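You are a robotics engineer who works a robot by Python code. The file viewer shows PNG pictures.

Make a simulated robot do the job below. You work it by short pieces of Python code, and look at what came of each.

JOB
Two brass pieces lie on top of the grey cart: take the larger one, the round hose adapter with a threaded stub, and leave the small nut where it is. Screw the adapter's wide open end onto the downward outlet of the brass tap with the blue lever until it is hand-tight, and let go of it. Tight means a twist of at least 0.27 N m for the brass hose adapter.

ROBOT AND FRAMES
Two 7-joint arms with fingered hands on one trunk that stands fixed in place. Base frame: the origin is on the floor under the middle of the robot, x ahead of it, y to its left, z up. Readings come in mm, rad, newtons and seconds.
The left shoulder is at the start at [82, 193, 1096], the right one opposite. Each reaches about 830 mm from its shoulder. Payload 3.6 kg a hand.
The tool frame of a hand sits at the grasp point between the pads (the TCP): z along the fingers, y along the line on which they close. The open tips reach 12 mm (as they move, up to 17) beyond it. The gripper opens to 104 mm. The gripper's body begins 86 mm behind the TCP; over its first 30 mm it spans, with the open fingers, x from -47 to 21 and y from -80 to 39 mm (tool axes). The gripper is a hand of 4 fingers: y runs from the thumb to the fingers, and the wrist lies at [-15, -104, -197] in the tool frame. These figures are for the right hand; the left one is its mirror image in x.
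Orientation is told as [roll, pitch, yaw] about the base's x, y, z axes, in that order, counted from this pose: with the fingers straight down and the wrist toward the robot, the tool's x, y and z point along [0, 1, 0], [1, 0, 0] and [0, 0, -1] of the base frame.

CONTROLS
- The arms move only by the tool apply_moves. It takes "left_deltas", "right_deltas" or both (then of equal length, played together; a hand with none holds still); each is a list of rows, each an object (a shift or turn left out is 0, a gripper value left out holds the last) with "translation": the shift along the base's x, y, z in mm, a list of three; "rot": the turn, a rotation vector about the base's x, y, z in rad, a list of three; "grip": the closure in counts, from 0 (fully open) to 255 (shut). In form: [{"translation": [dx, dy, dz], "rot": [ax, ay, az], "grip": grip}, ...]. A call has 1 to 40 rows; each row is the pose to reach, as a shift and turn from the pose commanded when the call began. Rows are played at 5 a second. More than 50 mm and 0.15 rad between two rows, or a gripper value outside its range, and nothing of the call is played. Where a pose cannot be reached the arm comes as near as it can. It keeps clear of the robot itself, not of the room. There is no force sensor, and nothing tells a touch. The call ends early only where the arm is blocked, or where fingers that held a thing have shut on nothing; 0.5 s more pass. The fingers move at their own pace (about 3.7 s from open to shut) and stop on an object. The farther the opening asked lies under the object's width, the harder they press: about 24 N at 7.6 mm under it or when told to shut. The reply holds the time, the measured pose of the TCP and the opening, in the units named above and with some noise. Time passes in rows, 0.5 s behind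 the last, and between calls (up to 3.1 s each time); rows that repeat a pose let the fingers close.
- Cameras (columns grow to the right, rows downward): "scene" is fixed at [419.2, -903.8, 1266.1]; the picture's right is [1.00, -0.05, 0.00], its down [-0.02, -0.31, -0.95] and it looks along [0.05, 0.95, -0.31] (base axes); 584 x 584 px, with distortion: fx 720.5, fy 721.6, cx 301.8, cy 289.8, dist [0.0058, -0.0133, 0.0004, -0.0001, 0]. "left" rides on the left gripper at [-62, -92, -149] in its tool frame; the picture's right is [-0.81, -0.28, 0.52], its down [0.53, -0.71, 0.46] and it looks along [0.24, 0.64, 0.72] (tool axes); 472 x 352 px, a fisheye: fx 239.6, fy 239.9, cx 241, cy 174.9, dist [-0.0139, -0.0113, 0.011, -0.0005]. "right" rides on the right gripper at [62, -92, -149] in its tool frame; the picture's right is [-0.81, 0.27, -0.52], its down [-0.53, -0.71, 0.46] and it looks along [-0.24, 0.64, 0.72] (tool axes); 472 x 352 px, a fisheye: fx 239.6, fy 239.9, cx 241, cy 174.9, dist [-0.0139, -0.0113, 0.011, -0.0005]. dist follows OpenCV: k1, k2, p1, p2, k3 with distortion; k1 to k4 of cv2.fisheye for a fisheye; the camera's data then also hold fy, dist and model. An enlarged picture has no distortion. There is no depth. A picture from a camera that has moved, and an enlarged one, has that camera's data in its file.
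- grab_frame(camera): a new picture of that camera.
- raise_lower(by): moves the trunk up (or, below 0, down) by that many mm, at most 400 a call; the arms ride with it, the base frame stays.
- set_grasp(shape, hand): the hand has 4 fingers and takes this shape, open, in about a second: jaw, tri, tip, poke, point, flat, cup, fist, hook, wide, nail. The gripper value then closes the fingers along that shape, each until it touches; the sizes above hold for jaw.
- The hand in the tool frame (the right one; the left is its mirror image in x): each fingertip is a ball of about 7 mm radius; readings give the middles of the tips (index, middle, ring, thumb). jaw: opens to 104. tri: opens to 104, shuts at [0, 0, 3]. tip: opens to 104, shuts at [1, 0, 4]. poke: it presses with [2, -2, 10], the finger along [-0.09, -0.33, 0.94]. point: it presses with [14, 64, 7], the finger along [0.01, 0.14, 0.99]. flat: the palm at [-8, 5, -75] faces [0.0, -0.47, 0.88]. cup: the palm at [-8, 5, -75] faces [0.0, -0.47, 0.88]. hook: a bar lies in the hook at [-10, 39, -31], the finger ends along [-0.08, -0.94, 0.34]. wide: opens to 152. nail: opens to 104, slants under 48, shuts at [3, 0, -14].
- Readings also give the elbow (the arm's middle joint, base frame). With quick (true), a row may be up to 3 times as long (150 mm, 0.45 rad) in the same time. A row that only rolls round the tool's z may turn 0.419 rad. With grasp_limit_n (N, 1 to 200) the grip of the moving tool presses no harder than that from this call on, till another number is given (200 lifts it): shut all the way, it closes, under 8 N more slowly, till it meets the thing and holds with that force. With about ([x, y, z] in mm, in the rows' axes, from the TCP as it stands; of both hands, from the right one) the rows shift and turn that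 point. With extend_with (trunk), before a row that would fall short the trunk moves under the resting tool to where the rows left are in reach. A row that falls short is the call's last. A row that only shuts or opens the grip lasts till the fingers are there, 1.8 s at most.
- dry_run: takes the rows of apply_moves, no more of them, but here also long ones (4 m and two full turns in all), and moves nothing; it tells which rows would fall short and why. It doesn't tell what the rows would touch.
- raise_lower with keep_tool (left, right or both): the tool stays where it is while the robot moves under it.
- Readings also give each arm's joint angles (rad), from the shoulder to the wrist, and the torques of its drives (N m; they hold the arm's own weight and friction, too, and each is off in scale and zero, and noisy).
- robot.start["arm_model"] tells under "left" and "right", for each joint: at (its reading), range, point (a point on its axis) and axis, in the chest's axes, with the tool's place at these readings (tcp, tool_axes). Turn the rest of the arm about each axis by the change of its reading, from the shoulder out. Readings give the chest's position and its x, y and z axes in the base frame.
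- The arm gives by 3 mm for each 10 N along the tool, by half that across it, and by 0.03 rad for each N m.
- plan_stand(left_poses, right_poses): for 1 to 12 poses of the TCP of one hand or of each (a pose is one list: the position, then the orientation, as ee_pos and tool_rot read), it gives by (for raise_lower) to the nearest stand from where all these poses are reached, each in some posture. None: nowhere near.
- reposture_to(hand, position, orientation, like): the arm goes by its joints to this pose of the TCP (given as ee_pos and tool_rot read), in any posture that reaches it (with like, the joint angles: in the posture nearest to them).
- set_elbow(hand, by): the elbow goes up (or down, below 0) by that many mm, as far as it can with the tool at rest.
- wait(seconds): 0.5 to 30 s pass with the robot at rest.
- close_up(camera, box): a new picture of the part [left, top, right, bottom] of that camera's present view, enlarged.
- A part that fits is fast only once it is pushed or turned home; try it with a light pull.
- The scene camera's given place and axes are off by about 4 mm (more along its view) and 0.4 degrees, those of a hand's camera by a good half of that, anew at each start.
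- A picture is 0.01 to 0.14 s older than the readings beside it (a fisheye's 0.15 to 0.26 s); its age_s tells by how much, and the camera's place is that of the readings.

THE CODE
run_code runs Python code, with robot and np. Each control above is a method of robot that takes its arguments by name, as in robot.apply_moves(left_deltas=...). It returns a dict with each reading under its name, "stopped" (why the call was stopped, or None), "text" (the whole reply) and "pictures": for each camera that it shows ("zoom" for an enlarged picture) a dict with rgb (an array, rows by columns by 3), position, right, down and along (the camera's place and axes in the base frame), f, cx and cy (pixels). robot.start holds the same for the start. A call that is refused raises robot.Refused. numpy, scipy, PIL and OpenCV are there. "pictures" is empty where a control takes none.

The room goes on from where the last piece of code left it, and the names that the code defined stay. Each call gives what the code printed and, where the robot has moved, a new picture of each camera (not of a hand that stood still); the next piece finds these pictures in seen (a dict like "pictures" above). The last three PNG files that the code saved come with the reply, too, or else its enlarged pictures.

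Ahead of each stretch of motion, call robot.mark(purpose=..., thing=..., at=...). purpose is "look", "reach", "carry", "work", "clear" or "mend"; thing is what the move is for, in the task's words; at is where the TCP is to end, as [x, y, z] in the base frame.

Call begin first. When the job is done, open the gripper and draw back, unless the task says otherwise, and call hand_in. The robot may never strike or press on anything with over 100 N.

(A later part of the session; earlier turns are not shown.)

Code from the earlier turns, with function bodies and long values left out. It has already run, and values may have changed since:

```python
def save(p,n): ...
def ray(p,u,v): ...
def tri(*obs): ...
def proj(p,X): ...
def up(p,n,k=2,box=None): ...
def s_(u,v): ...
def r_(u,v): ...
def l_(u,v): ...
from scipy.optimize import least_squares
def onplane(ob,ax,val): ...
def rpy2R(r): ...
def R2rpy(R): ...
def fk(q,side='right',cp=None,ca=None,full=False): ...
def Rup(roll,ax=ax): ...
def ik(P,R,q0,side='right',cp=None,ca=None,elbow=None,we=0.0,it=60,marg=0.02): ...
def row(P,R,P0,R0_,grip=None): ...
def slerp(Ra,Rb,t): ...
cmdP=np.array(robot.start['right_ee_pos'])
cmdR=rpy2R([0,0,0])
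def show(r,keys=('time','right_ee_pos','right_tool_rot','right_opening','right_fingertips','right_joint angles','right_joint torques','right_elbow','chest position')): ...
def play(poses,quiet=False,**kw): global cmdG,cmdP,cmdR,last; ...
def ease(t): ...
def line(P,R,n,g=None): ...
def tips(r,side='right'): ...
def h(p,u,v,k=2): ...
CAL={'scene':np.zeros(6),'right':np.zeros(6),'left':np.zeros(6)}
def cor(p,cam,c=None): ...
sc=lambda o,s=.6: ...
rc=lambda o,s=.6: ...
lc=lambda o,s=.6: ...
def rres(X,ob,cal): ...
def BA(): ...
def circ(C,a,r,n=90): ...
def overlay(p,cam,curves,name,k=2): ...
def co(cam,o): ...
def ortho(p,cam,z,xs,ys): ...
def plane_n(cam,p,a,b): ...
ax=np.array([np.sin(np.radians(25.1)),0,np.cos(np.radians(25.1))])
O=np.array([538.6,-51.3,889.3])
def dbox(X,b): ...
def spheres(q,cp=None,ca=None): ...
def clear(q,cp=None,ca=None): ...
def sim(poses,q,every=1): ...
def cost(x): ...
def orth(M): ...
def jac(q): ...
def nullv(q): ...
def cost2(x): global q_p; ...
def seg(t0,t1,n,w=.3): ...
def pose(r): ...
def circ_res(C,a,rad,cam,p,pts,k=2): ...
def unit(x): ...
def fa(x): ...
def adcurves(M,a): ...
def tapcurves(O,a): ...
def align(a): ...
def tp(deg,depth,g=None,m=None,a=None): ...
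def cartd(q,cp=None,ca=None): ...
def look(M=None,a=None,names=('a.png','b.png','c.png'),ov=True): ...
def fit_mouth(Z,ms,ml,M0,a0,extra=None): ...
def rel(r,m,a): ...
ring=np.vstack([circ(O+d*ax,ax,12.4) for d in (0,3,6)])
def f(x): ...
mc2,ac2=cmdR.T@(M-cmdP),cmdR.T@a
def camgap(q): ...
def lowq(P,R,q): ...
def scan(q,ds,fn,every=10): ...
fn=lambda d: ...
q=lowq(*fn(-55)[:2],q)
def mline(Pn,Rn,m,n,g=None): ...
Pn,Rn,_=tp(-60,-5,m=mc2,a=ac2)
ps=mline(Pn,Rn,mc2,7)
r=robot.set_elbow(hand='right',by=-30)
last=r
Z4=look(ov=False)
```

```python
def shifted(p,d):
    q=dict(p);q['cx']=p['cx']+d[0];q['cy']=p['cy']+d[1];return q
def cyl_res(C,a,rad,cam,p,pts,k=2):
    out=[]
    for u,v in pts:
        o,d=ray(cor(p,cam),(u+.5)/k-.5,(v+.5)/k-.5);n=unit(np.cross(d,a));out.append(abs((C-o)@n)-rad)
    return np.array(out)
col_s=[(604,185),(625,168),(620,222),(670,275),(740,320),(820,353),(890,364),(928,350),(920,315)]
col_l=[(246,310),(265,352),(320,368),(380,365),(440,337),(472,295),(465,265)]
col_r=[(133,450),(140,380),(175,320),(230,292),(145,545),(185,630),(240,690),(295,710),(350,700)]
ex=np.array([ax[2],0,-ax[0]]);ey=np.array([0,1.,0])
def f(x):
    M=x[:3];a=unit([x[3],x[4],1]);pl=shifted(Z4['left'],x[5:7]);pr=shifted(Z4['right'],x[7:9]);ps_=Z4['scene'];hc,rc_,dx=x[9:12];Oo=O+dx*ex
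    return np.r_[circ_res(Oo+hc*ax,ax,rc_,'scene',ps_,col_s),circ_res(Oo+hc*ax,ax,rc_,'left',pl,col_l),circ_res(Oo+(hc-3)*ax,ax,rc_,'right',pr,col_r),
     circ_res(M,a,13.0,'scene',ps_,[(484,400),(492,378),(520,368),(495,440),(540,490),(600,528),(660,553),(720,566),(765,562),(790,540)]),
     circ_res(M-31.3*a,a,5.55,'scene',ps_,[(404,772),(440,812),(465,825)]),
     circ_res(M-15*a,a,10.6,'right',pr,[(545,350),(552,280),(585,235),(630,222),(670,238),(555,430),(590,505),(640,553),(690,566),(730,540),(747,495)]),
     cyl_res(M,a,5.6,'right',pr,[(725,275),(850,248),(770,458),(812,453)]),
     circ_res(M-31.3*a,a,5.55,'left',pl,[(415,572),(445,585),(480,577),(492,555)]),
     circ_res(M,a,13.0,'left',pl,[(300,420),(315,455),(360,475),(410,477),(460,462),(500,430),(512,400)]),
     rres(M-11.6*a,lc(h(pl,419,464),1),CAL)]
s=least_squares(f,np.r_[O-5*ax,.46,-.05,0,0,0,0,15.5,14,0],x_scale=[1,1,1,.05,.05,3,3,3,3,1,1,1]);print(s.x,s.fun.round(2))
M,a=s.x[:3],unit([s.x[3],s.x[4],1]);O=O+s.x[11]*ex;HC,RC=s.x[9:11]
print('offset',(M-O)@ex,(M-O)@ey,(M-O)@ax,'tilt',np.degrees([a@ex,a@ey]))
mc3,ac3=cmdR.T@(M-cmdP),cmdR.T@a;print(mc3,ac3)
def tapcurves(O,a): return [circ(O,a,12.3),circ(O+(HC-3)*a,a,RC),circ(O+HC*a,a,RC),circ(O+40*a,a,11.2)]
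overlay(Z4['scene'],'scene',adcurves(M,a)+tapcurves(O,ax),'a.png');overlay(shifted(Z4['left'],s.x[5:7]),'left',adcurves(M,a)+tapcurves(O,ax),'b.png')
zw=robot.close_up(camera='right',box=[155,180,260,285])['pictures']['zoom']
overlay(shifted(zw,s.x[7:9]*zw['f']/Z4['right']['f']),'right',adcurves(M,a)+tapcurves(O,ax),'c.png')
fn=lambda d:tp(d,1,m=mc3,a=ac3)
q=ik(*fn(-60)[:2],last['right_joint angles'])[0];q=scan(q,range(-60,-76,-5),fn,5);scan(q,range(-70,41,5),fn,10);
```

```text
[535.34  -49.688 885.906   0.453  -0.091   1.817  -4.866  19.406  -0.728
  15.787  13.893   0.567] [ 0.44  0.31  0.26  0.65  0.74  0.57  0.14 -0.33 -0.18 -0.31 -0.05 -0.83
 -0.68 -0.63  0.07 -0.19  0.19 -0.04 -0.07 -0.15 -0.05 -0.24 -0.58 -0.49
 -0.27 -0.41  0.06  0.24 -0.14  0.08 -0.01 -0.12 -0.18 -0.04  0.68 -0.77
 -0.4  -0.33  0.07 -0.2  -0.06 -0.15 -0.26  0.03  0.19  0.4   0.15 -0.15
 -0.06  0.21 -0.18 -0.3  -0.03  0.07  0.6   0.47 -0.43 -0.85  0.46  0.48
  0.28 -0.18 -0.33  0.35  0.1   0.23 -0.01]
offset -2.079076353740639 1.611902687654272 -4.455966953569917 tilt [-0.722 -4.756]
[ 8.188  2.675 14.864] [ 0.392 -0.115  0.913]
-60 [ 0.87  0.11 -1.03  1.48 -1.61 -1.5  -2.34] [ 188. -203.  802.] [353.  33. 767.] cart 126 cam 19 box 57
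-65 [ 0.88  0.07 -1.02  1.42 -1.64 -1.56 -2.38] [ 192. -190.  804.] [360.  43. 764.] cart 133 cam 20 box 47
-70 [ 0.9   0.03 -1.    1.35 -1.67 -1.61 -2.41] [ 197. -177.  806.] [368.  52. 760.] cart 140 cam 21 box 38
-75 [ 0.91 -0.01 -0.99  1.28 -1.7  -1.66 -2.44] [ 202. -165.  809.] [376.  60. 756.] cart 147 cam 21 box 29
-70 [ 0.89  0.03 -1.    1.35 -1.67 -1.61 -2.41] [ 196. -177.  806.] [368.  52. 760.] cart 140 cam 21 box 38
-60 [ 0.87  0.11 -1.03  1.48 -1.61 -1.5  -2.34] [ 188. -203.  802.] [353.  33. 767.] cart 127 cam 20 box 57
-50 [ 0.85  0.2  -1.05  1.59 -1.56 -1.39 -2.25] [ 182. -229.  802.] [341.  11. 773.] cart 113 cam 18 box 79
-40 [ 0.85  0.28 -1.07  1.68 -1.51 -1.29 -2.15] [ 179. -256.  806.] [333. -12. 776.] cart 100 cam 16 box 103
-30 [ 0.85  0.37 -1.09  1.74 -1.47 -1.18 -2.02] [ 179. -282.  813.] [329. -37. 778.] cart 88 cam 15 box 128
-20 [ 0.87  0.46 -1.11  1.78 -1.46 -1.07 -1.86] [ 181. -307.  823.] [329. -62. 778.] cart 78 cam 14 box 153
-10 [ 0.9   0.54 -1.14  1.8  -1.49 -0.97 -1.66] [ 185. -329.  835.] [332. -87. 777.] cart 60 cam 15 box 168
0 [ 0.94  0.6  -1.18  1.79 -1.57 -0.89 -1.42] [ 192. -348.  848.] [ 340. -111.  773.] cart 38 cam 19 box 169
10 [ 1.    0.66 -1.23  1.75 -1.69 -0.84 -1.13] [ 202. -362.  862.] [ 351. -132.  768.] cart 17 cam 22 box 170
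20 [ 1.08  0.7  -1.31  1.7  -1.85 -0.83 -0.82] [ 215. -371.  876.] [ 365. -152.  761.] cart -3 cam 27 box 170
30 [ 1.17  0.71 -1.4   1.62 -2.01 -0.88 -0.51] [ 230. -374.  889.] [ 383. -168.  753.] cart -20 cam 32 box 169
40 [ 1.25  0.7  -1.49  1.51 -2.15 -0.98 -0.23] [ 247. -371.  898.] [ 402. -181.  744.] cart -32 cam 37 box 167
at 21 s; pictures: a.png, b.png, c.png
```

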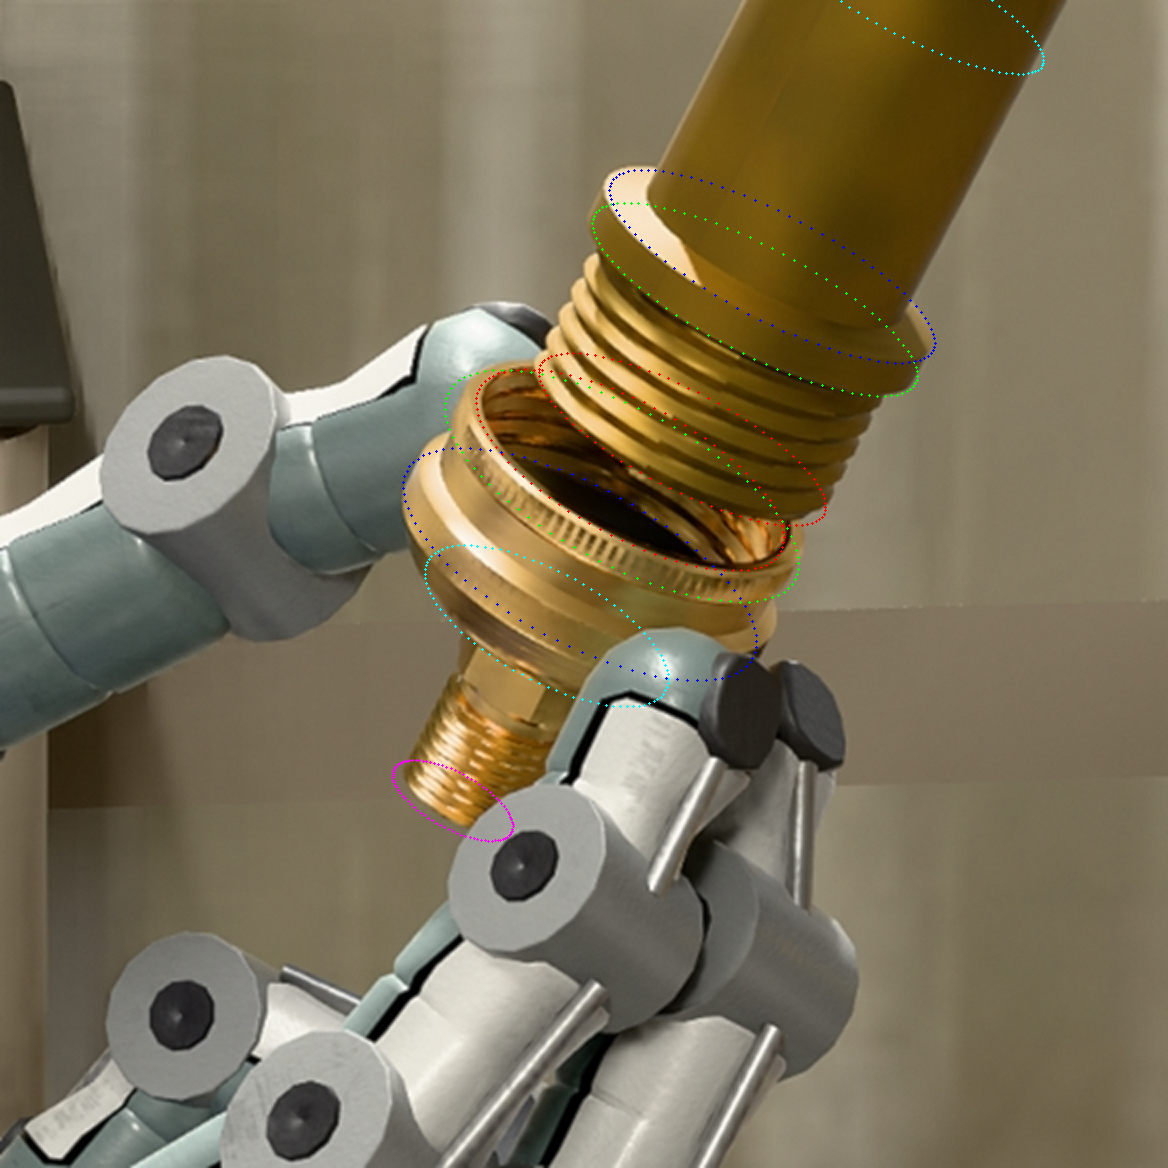

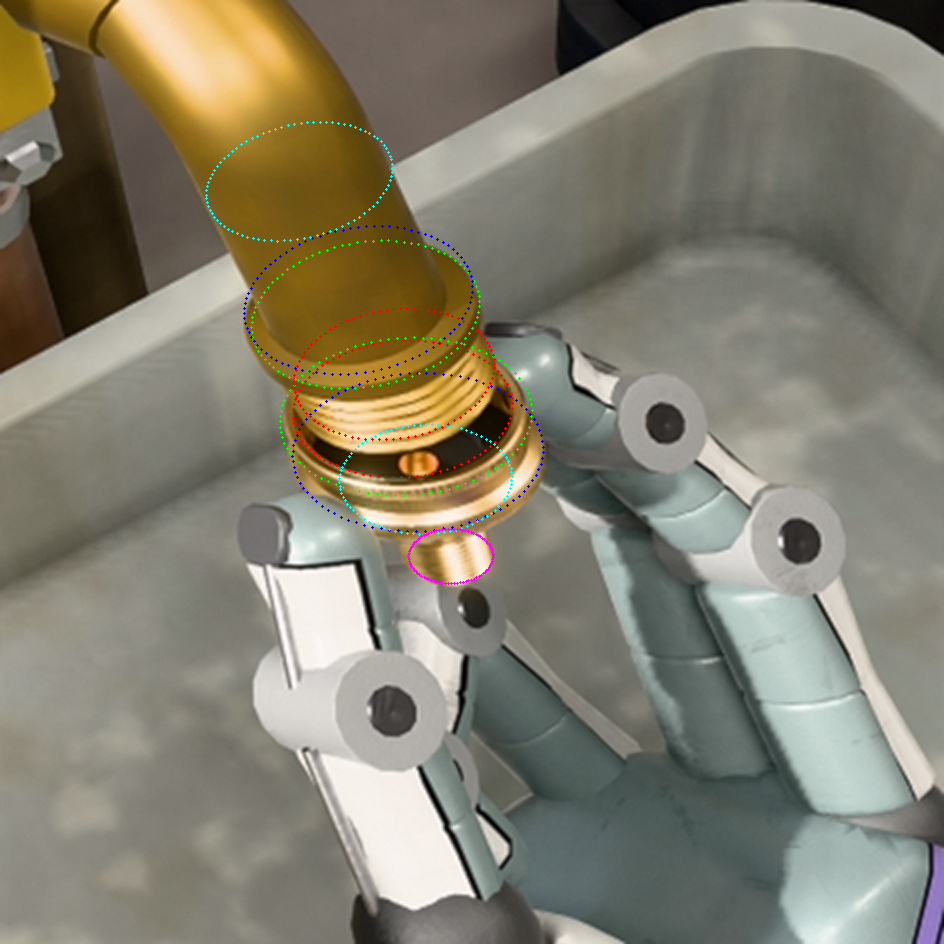

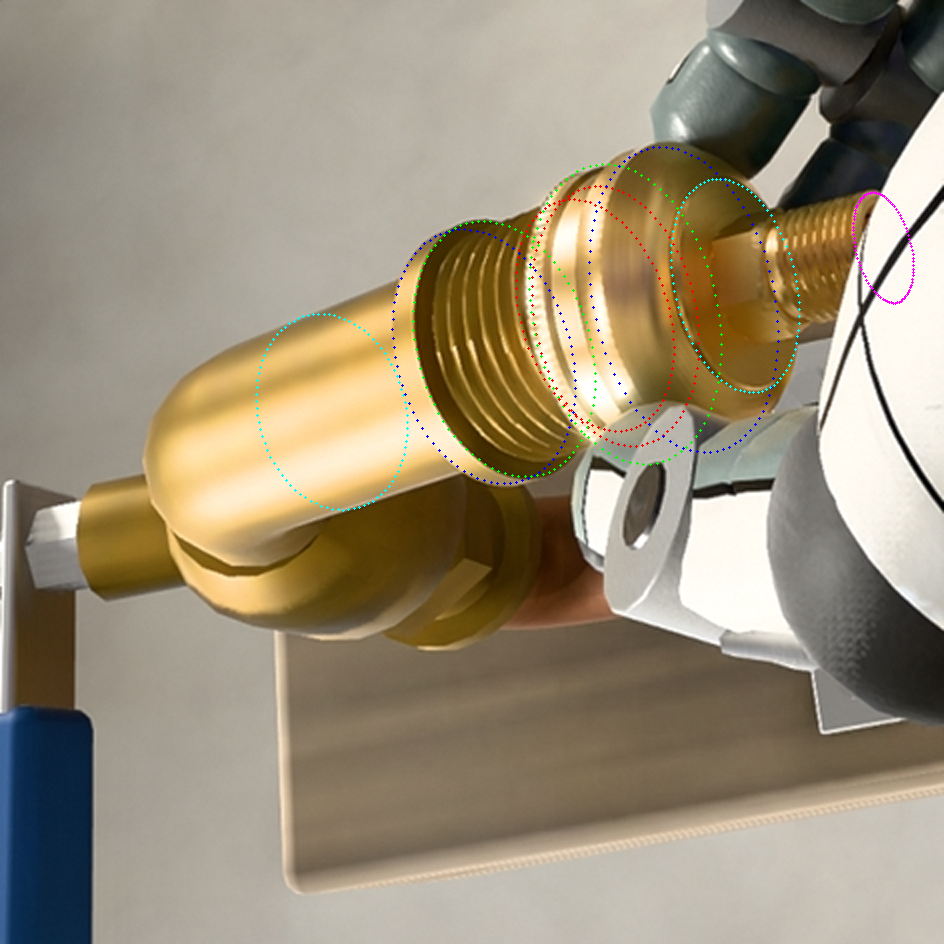

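```python
O=O-0.5*ex;M=M+0.55*ex
mc3,ac3=cmdR.T@(M-cmdP),cmdR.T@a
Pn,Rn,_=tp(-74,-1.3,m=mc3,a=ac3)
ps=mline(Pn,Rn,mc3,6)
print(robot.dry_run(right_deltas=[row(P,R,cmdP,cmdR) for P,R,g in ps])['text'][:60])
robot.mark(purpose='carry',thing='brass hose adapter',at=[float(x) for x in Pn+3*ax])
r=play(ps);R5=r
print(clear(r['right_joint angles']),camgap(r['right_joint angles']))
def adcurves(M,a): return [circ(M,a,13.0),circ(M-1.5*a,a,14.7),circ(M-9*a,a,15.4),circ(M-15*a,a,10.6),circ(M-31.3*a,a,5.55)]
def look(M=None,a=None,ov=True):
    Z={}
    Z['scene']=robot.close_up(camera='scene',box=[325,325,395,395])['pictures']['zoom']
    Z['left']=robot.close_up(camera='left',box=[360,186,402,228])['pictures']['zoom']
    Z['right']=robot.close_up(camera='right',box=[185,182,260,257])['pictures']['zoom']
    for (c,z),n in zip(Z.items(),('a.png','b.png','c.png')): overlay(z,c,(adcurves(M,a)+tapcurves(O,ax)[:3]) if ov else [],n)
    return Z
Z5=look(O-1.3*ax,ax)
```

```text
every row is in reach
right fingertips at the last pose, as 
stopped: None
   time 22.6
   right_ee_pos [531.7, -47.4, 873.4]
   right_tool_rot [2.303, 0.214, -1.386]
   right_opening 24.9
   right_fingertips [[8.4, 23.0, 4.0], [-9.1, 17.0, 2.6], [-25.6, -3.8, -66.0], [0.2, -17.0, 1.8]]
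   right_joint angles [0.906, -0.002, -0.991, 1.295, -1.695, -1.653, -2.428]
   right_joint torques [10.52, -5.57, 1.82, 5.05, -1.19, -0.07, -0.06]
   right_elbow [198.8, -168.3, 806.6]
   chest position [65.9, -0.0, 1108.3]
  err pos [ 0.657 -1.091  0.175] rot [0.002 0.    0.001]
{'cart': 135, 'cab': 89, 'box': 32, 'rimN': 73, 'rimR': 141, 'rimL': 87, 'post': 90, 'tap': 38} 20.64595525715491
at 23 s; pictures: scene, right, a.png, b.png, c.png
```

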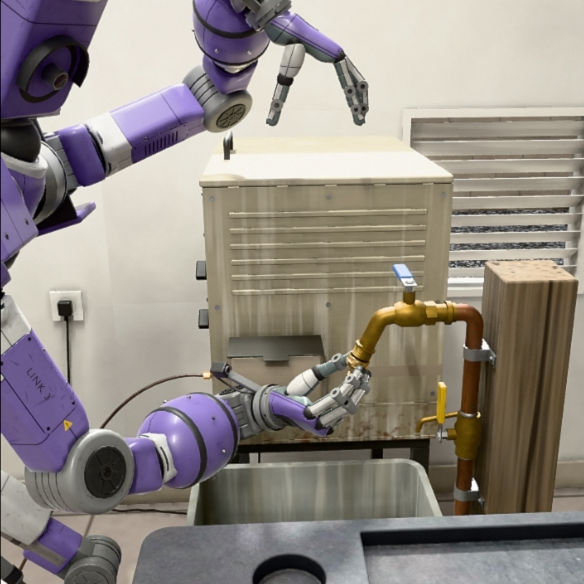

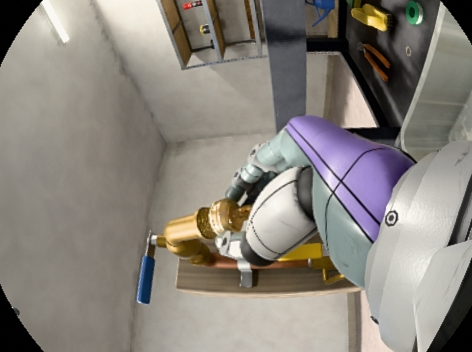

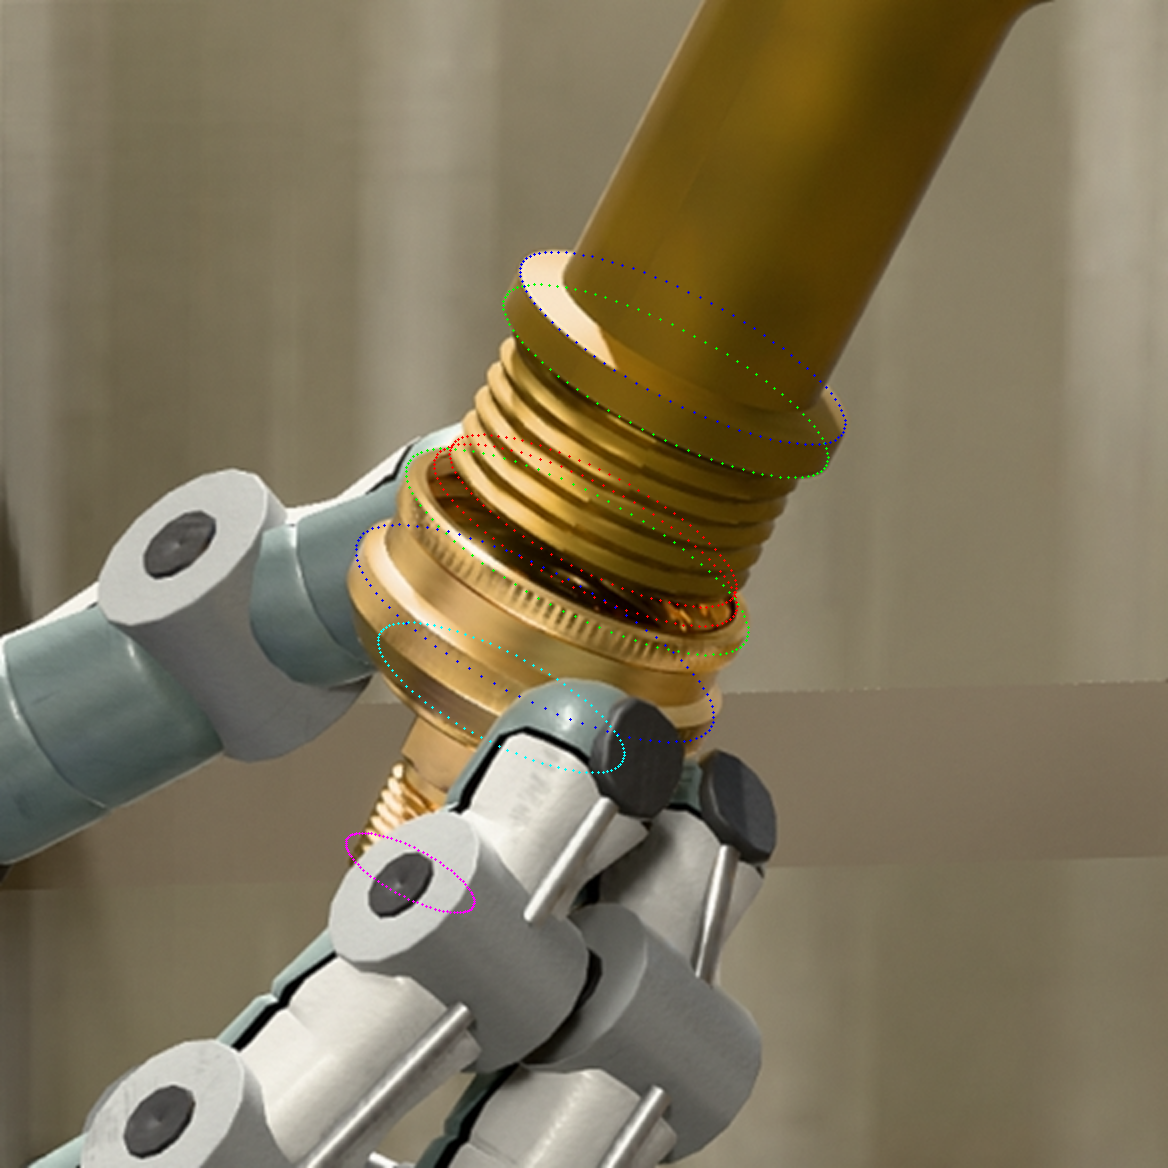

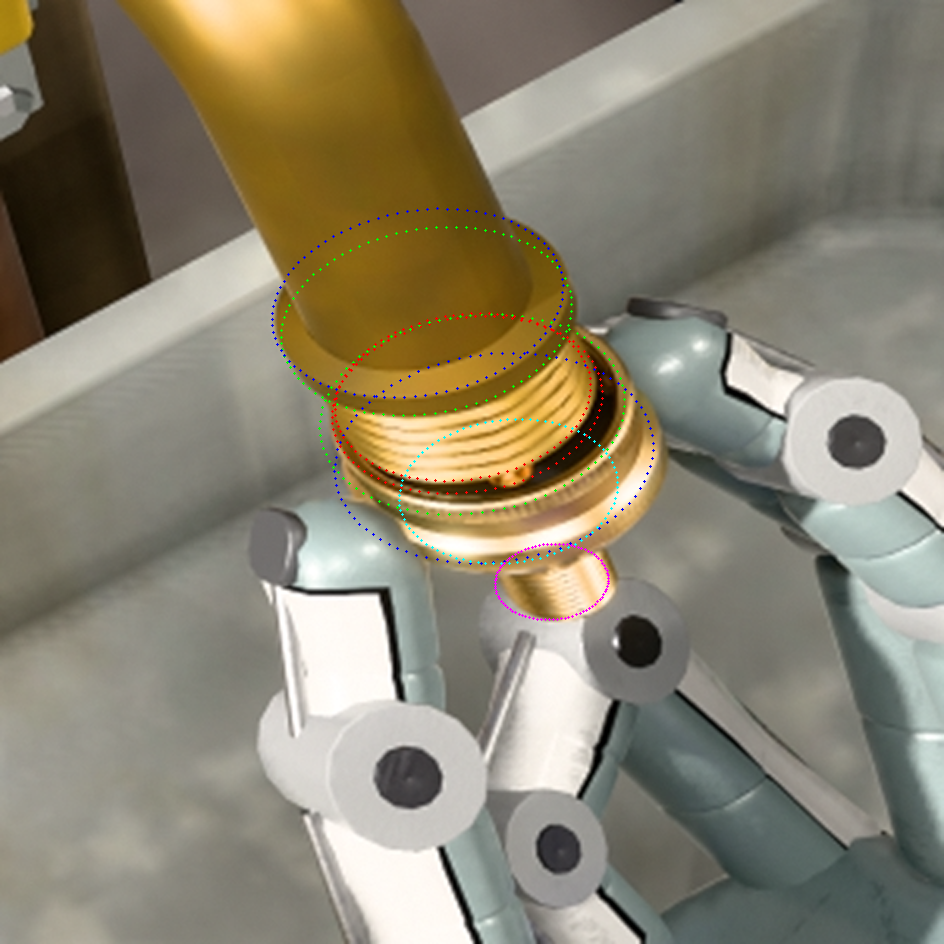

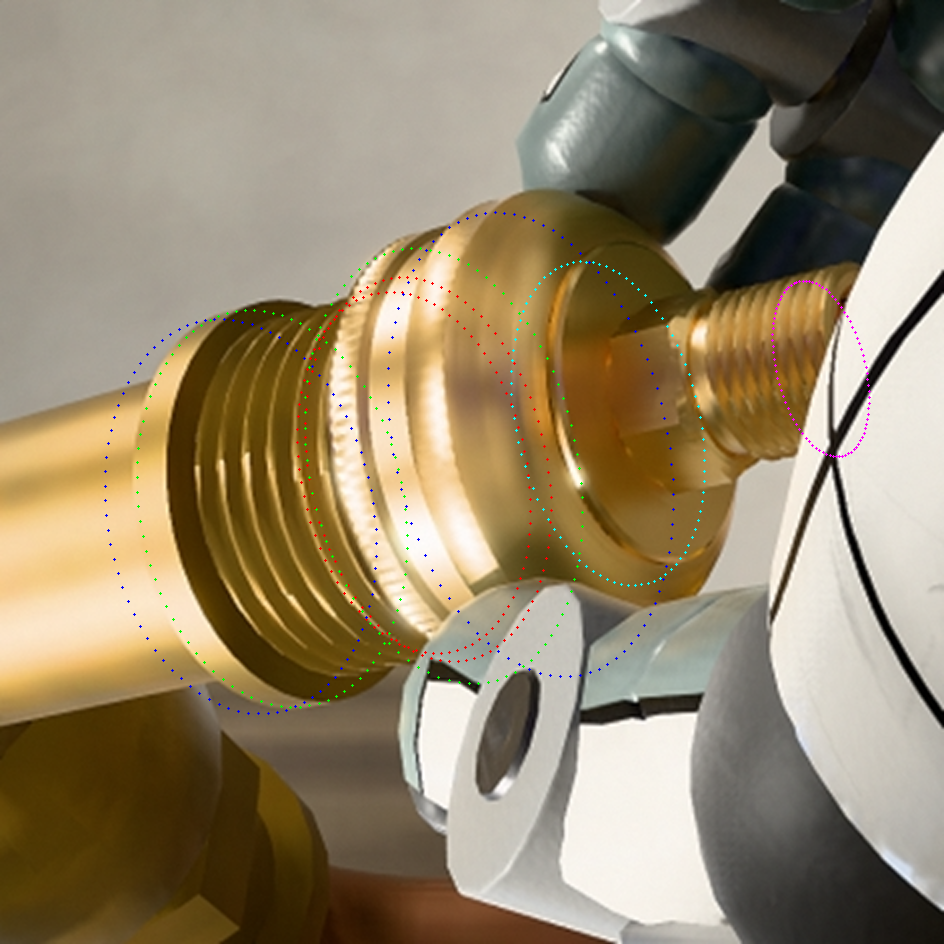

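```python
off=np.array([0,0.7,0.])
def tq(deg,dep,g=None):
    P,R,g=tp(deg,dep,g,m=mc3,a=ac3);return (P+off,R,g)
robot.mark(purpose='work',thing='brass hose adapter',at=[float(x) for x in tq(-74,2.5)[0]])
r=play([tq(-74,d) for d in (-1.0,0,1,1.8,2.5)]);R6=r
Z6=look(O+2.5*ax,ax)
```

```text
stopped: None
   time 23.7
   right_ee_pos [531.7, -47.4, 875.7]
   right_tool_rot [2.299, 0.218, -1.39]
   right_opening 25.3
   right_fingertips [[7.9, 21.7, 3.7], [-9.1, 17.0, 2.6], [-25.6, -3.8, -66.0], [0.2, -17.0, 1.8]]
   right_joint angles [0.908, -0.005, -0.99, 1.302, -1.693, -1.653, -2.438]
   right_joint torques [11.73, -5.26, 2.47, 6.1, -1.7, 0.17, -0.03]
   right_elbow [201.0, -163.1, 809.2]
   chest position [66.0, -0.0, 1108.2]
  err pos [-0.955 -1.791 -0.966] rot [ 0.005  0.005 -0.002]
at 24 s; pictures: scene, a.png, b.png, c.png
```

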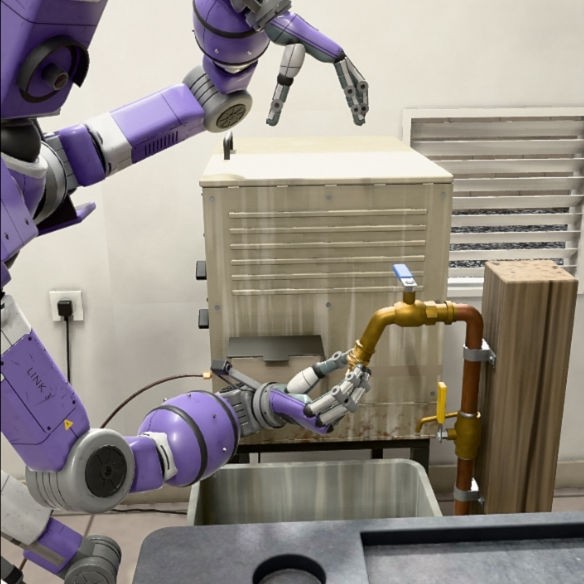

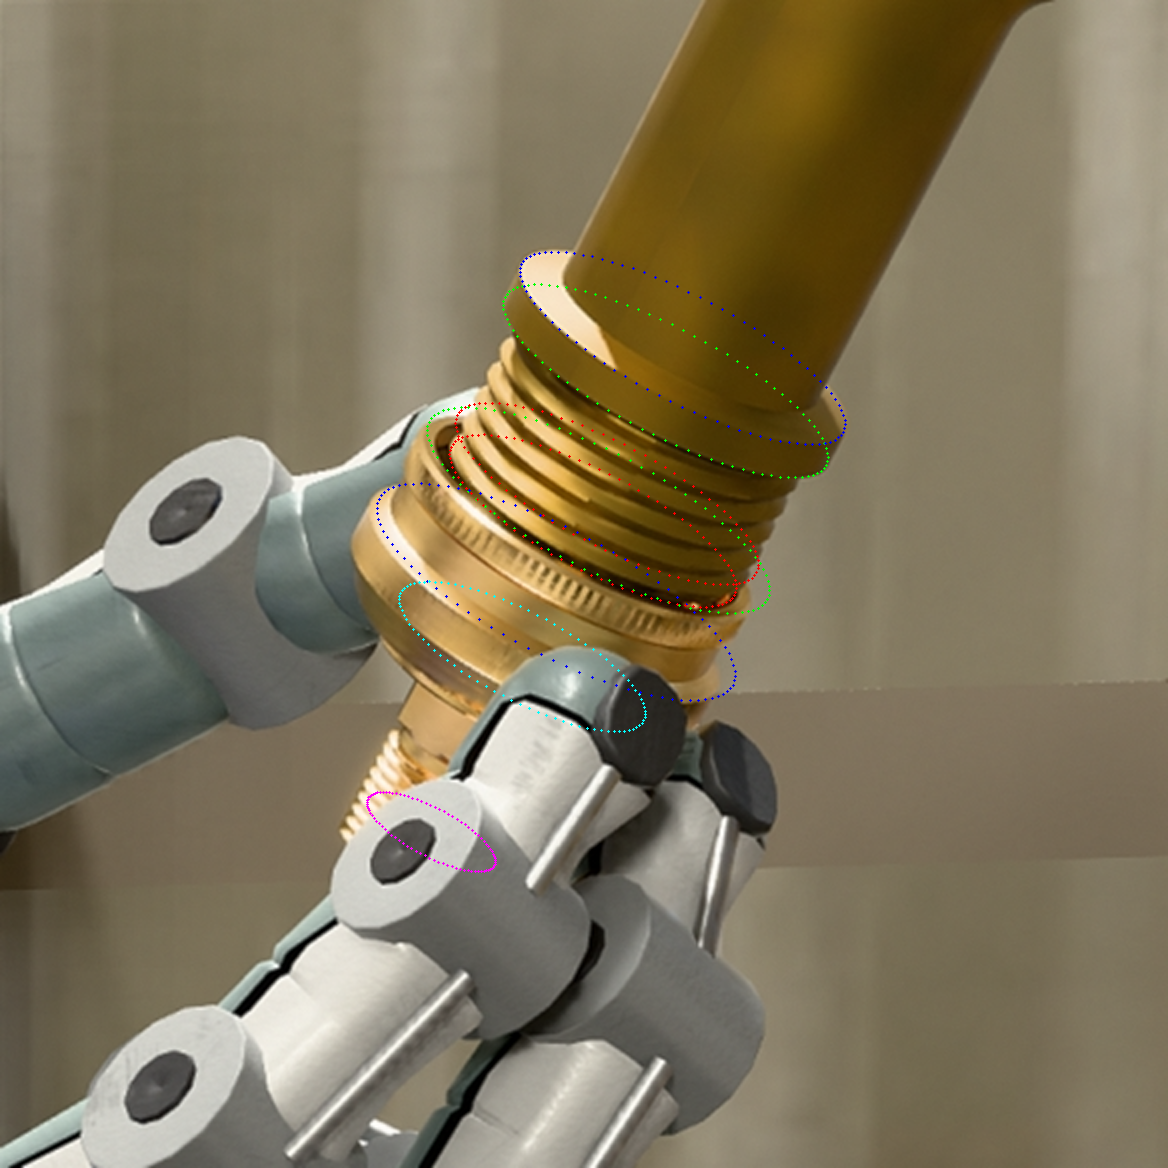

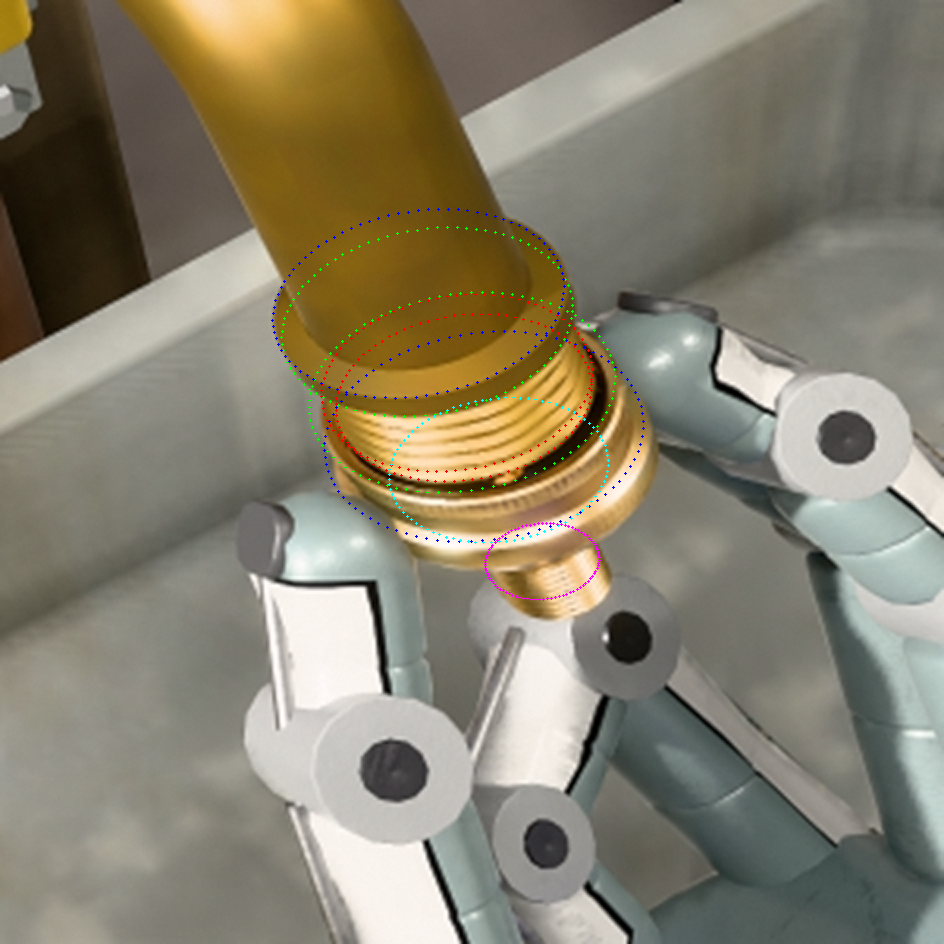

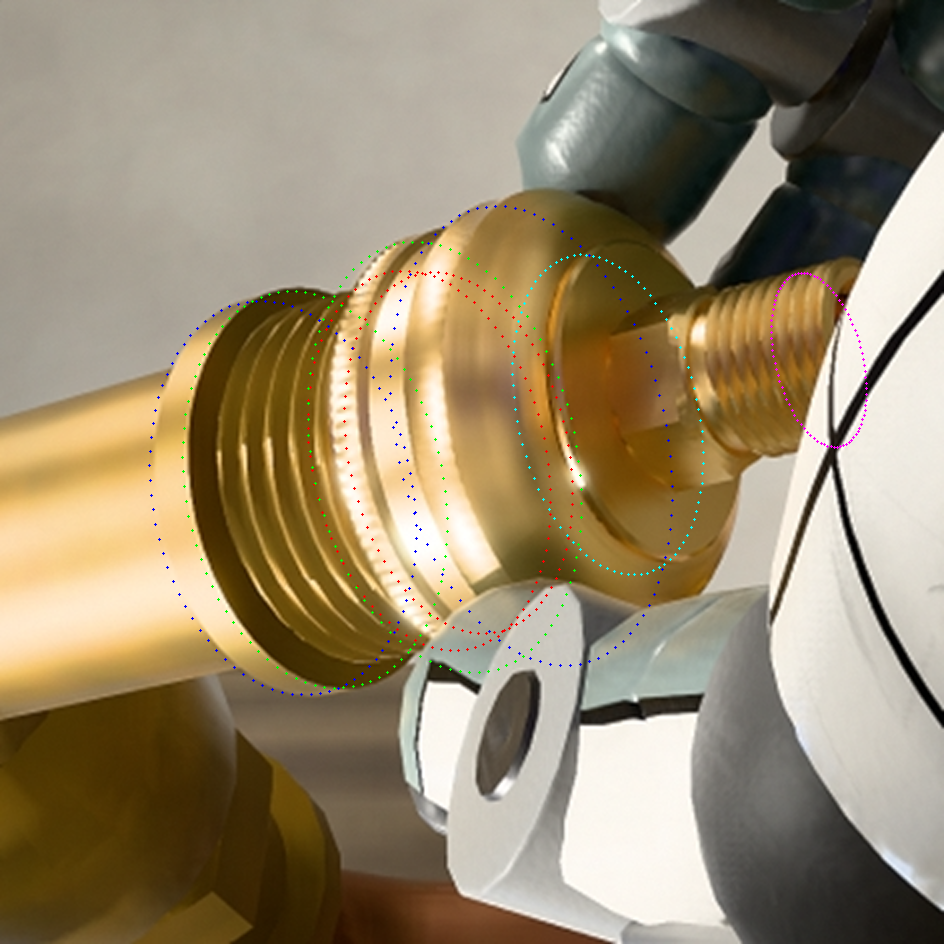

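```python
def wrench(r,r0):
    q=r['right_joint angles'];p,R,pts,axs=fk(q,'right',r['chest position'],r['chest axes'],True)
    J=np.cross(axs,O-pts)/1000;dt=np.array(r['right_joint torques'])-r0['right_joint torques'];w=1/np.array([.3,.3,.2,.2,.05,.05,.05])
    F=np.linalg.lstsq(J*w[:,None],dt*w,rcond=None)[0];return np.array([F@ex,F@ey,F@ax])
print(wrench(R6,R5))
ps=[]
for i in range(1,5):
    off=np.array([0,0.8,0.])+ex*1.2*i/4;ps.append(tq(-74+1.5*i,2.5+.1*i))
r=play(ps);R7=r;print(wrench(R7,R5))
Z7=look(O+0.5*ax,ax)
```

```text
[ 0.256 -0.065  3.827]
stopped: None
   time 24.9
   right_ee_pos [534.0, -46.2, 877.8]
   right_tool_rot [2.312, 0.255, -1.294]
   right_opening 25.2
   right_fingertips [[7.9, 21.7, 3.7], [-8.5, 18.5, 3.4], [-25.6, -3.8, -66.0], [0.2, -17.0, 1.8]]
   right_joint angles [0.892, 0.042, -1.002, 1.384, -1.662, -1.583, -2.407]
   right_joint torques [10.77, -4.19, 1.43, 4.91, -1.13, 0.2, 0.01]
   right_elbow [195.1, -179.8, 804.1]
   chest position [65.8, -0.1, 1108.3]
  err pos [ 0.561 -0.654  1.06 ] rot [-0.001  0.001 -0.004]
[0.926 0.545 0.242]
at 25 s; pictures: scene, right, a.png, b.png, c.png
```

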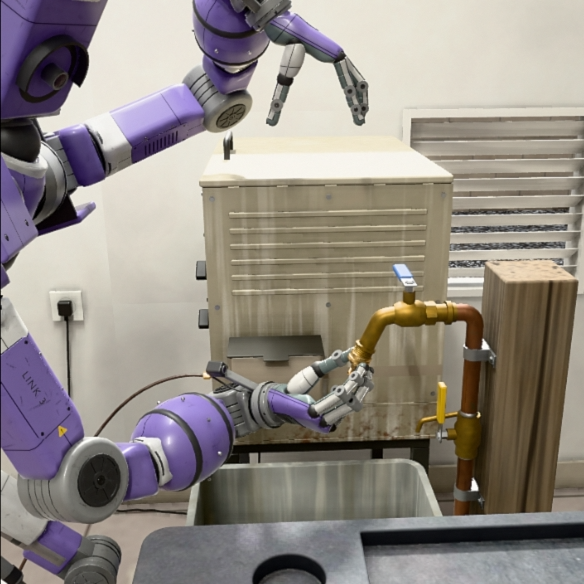

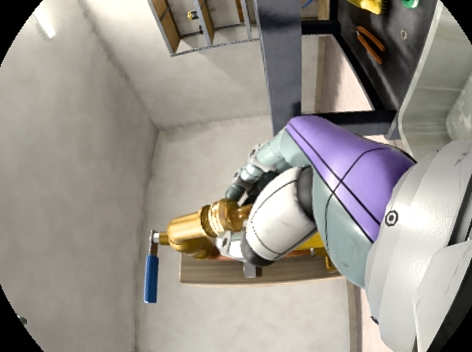

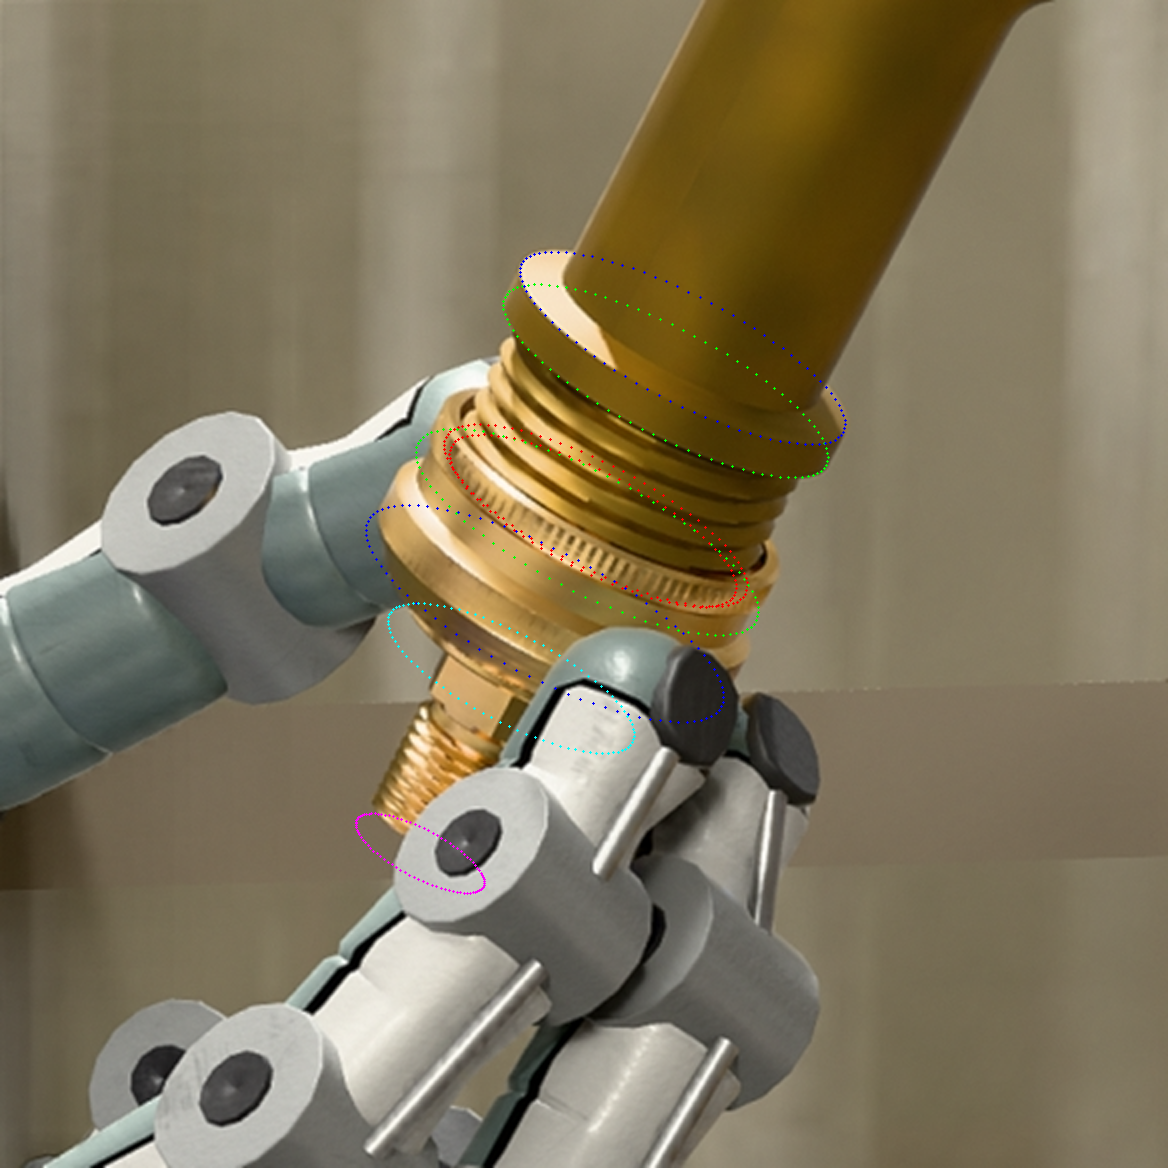

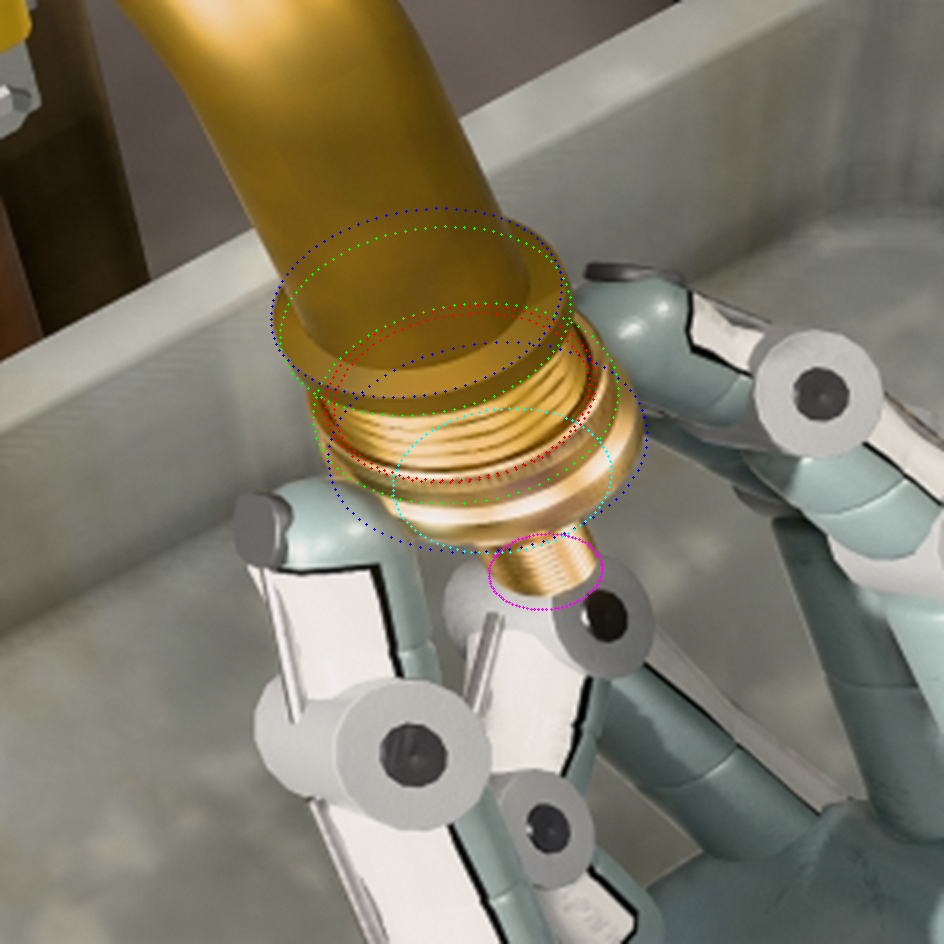

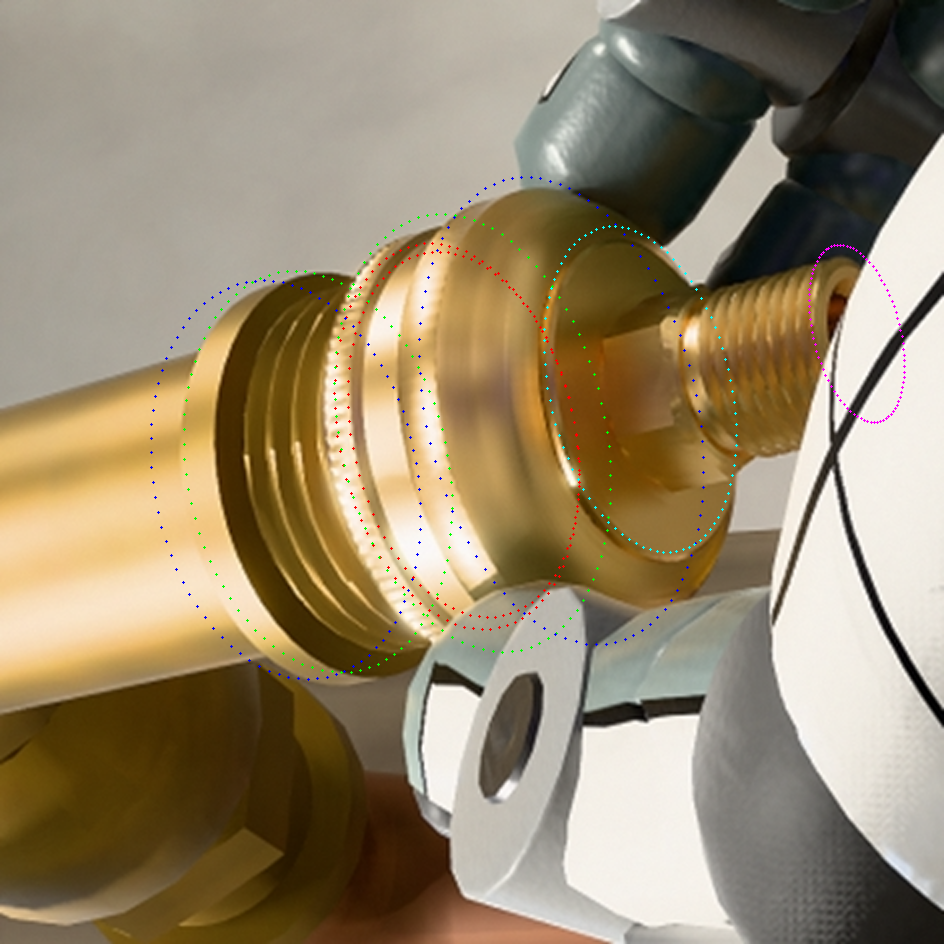

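```python
r=play([tq(-68,d) for d in (3.7,4.5,5.3,6.0)]);R8=r;print(wrench(R8,R7))
Z8=look(O+4*ax,ax)
```

```text
stopped: None
   time 25.9
   right_ee_pos [534.4, -46.5, 878.5]
   right_tool_rot [2.312, 0.255, -1.294]
   right_opening 25.1
   right_fingertips [[7.9, 21.7, 3.7], [-8.5, 18.5, 3.4], [-25.6, -3.8, -66.0], [0.2, -17.0, 1.8]]
   right_joint angles [0.894, 0.042, -1.0, 1.384, -1.66, -1.581, -2.41]
   right_joint torques [11.21, -5.92, 1.86, 5.79, -1.6, 0.5, -0.03]
   right_elbow [195.0, -178.3, 803.9]
   chest position [65.9, -0.2, 1108.2]
  err pos [-0.354 -0.954 -1.047] rot [-0.001  0.001 -0.004]
[-0.255  1.136  2.463]
at 26 s; pictures: scene, a.png, b.png, c.png
```

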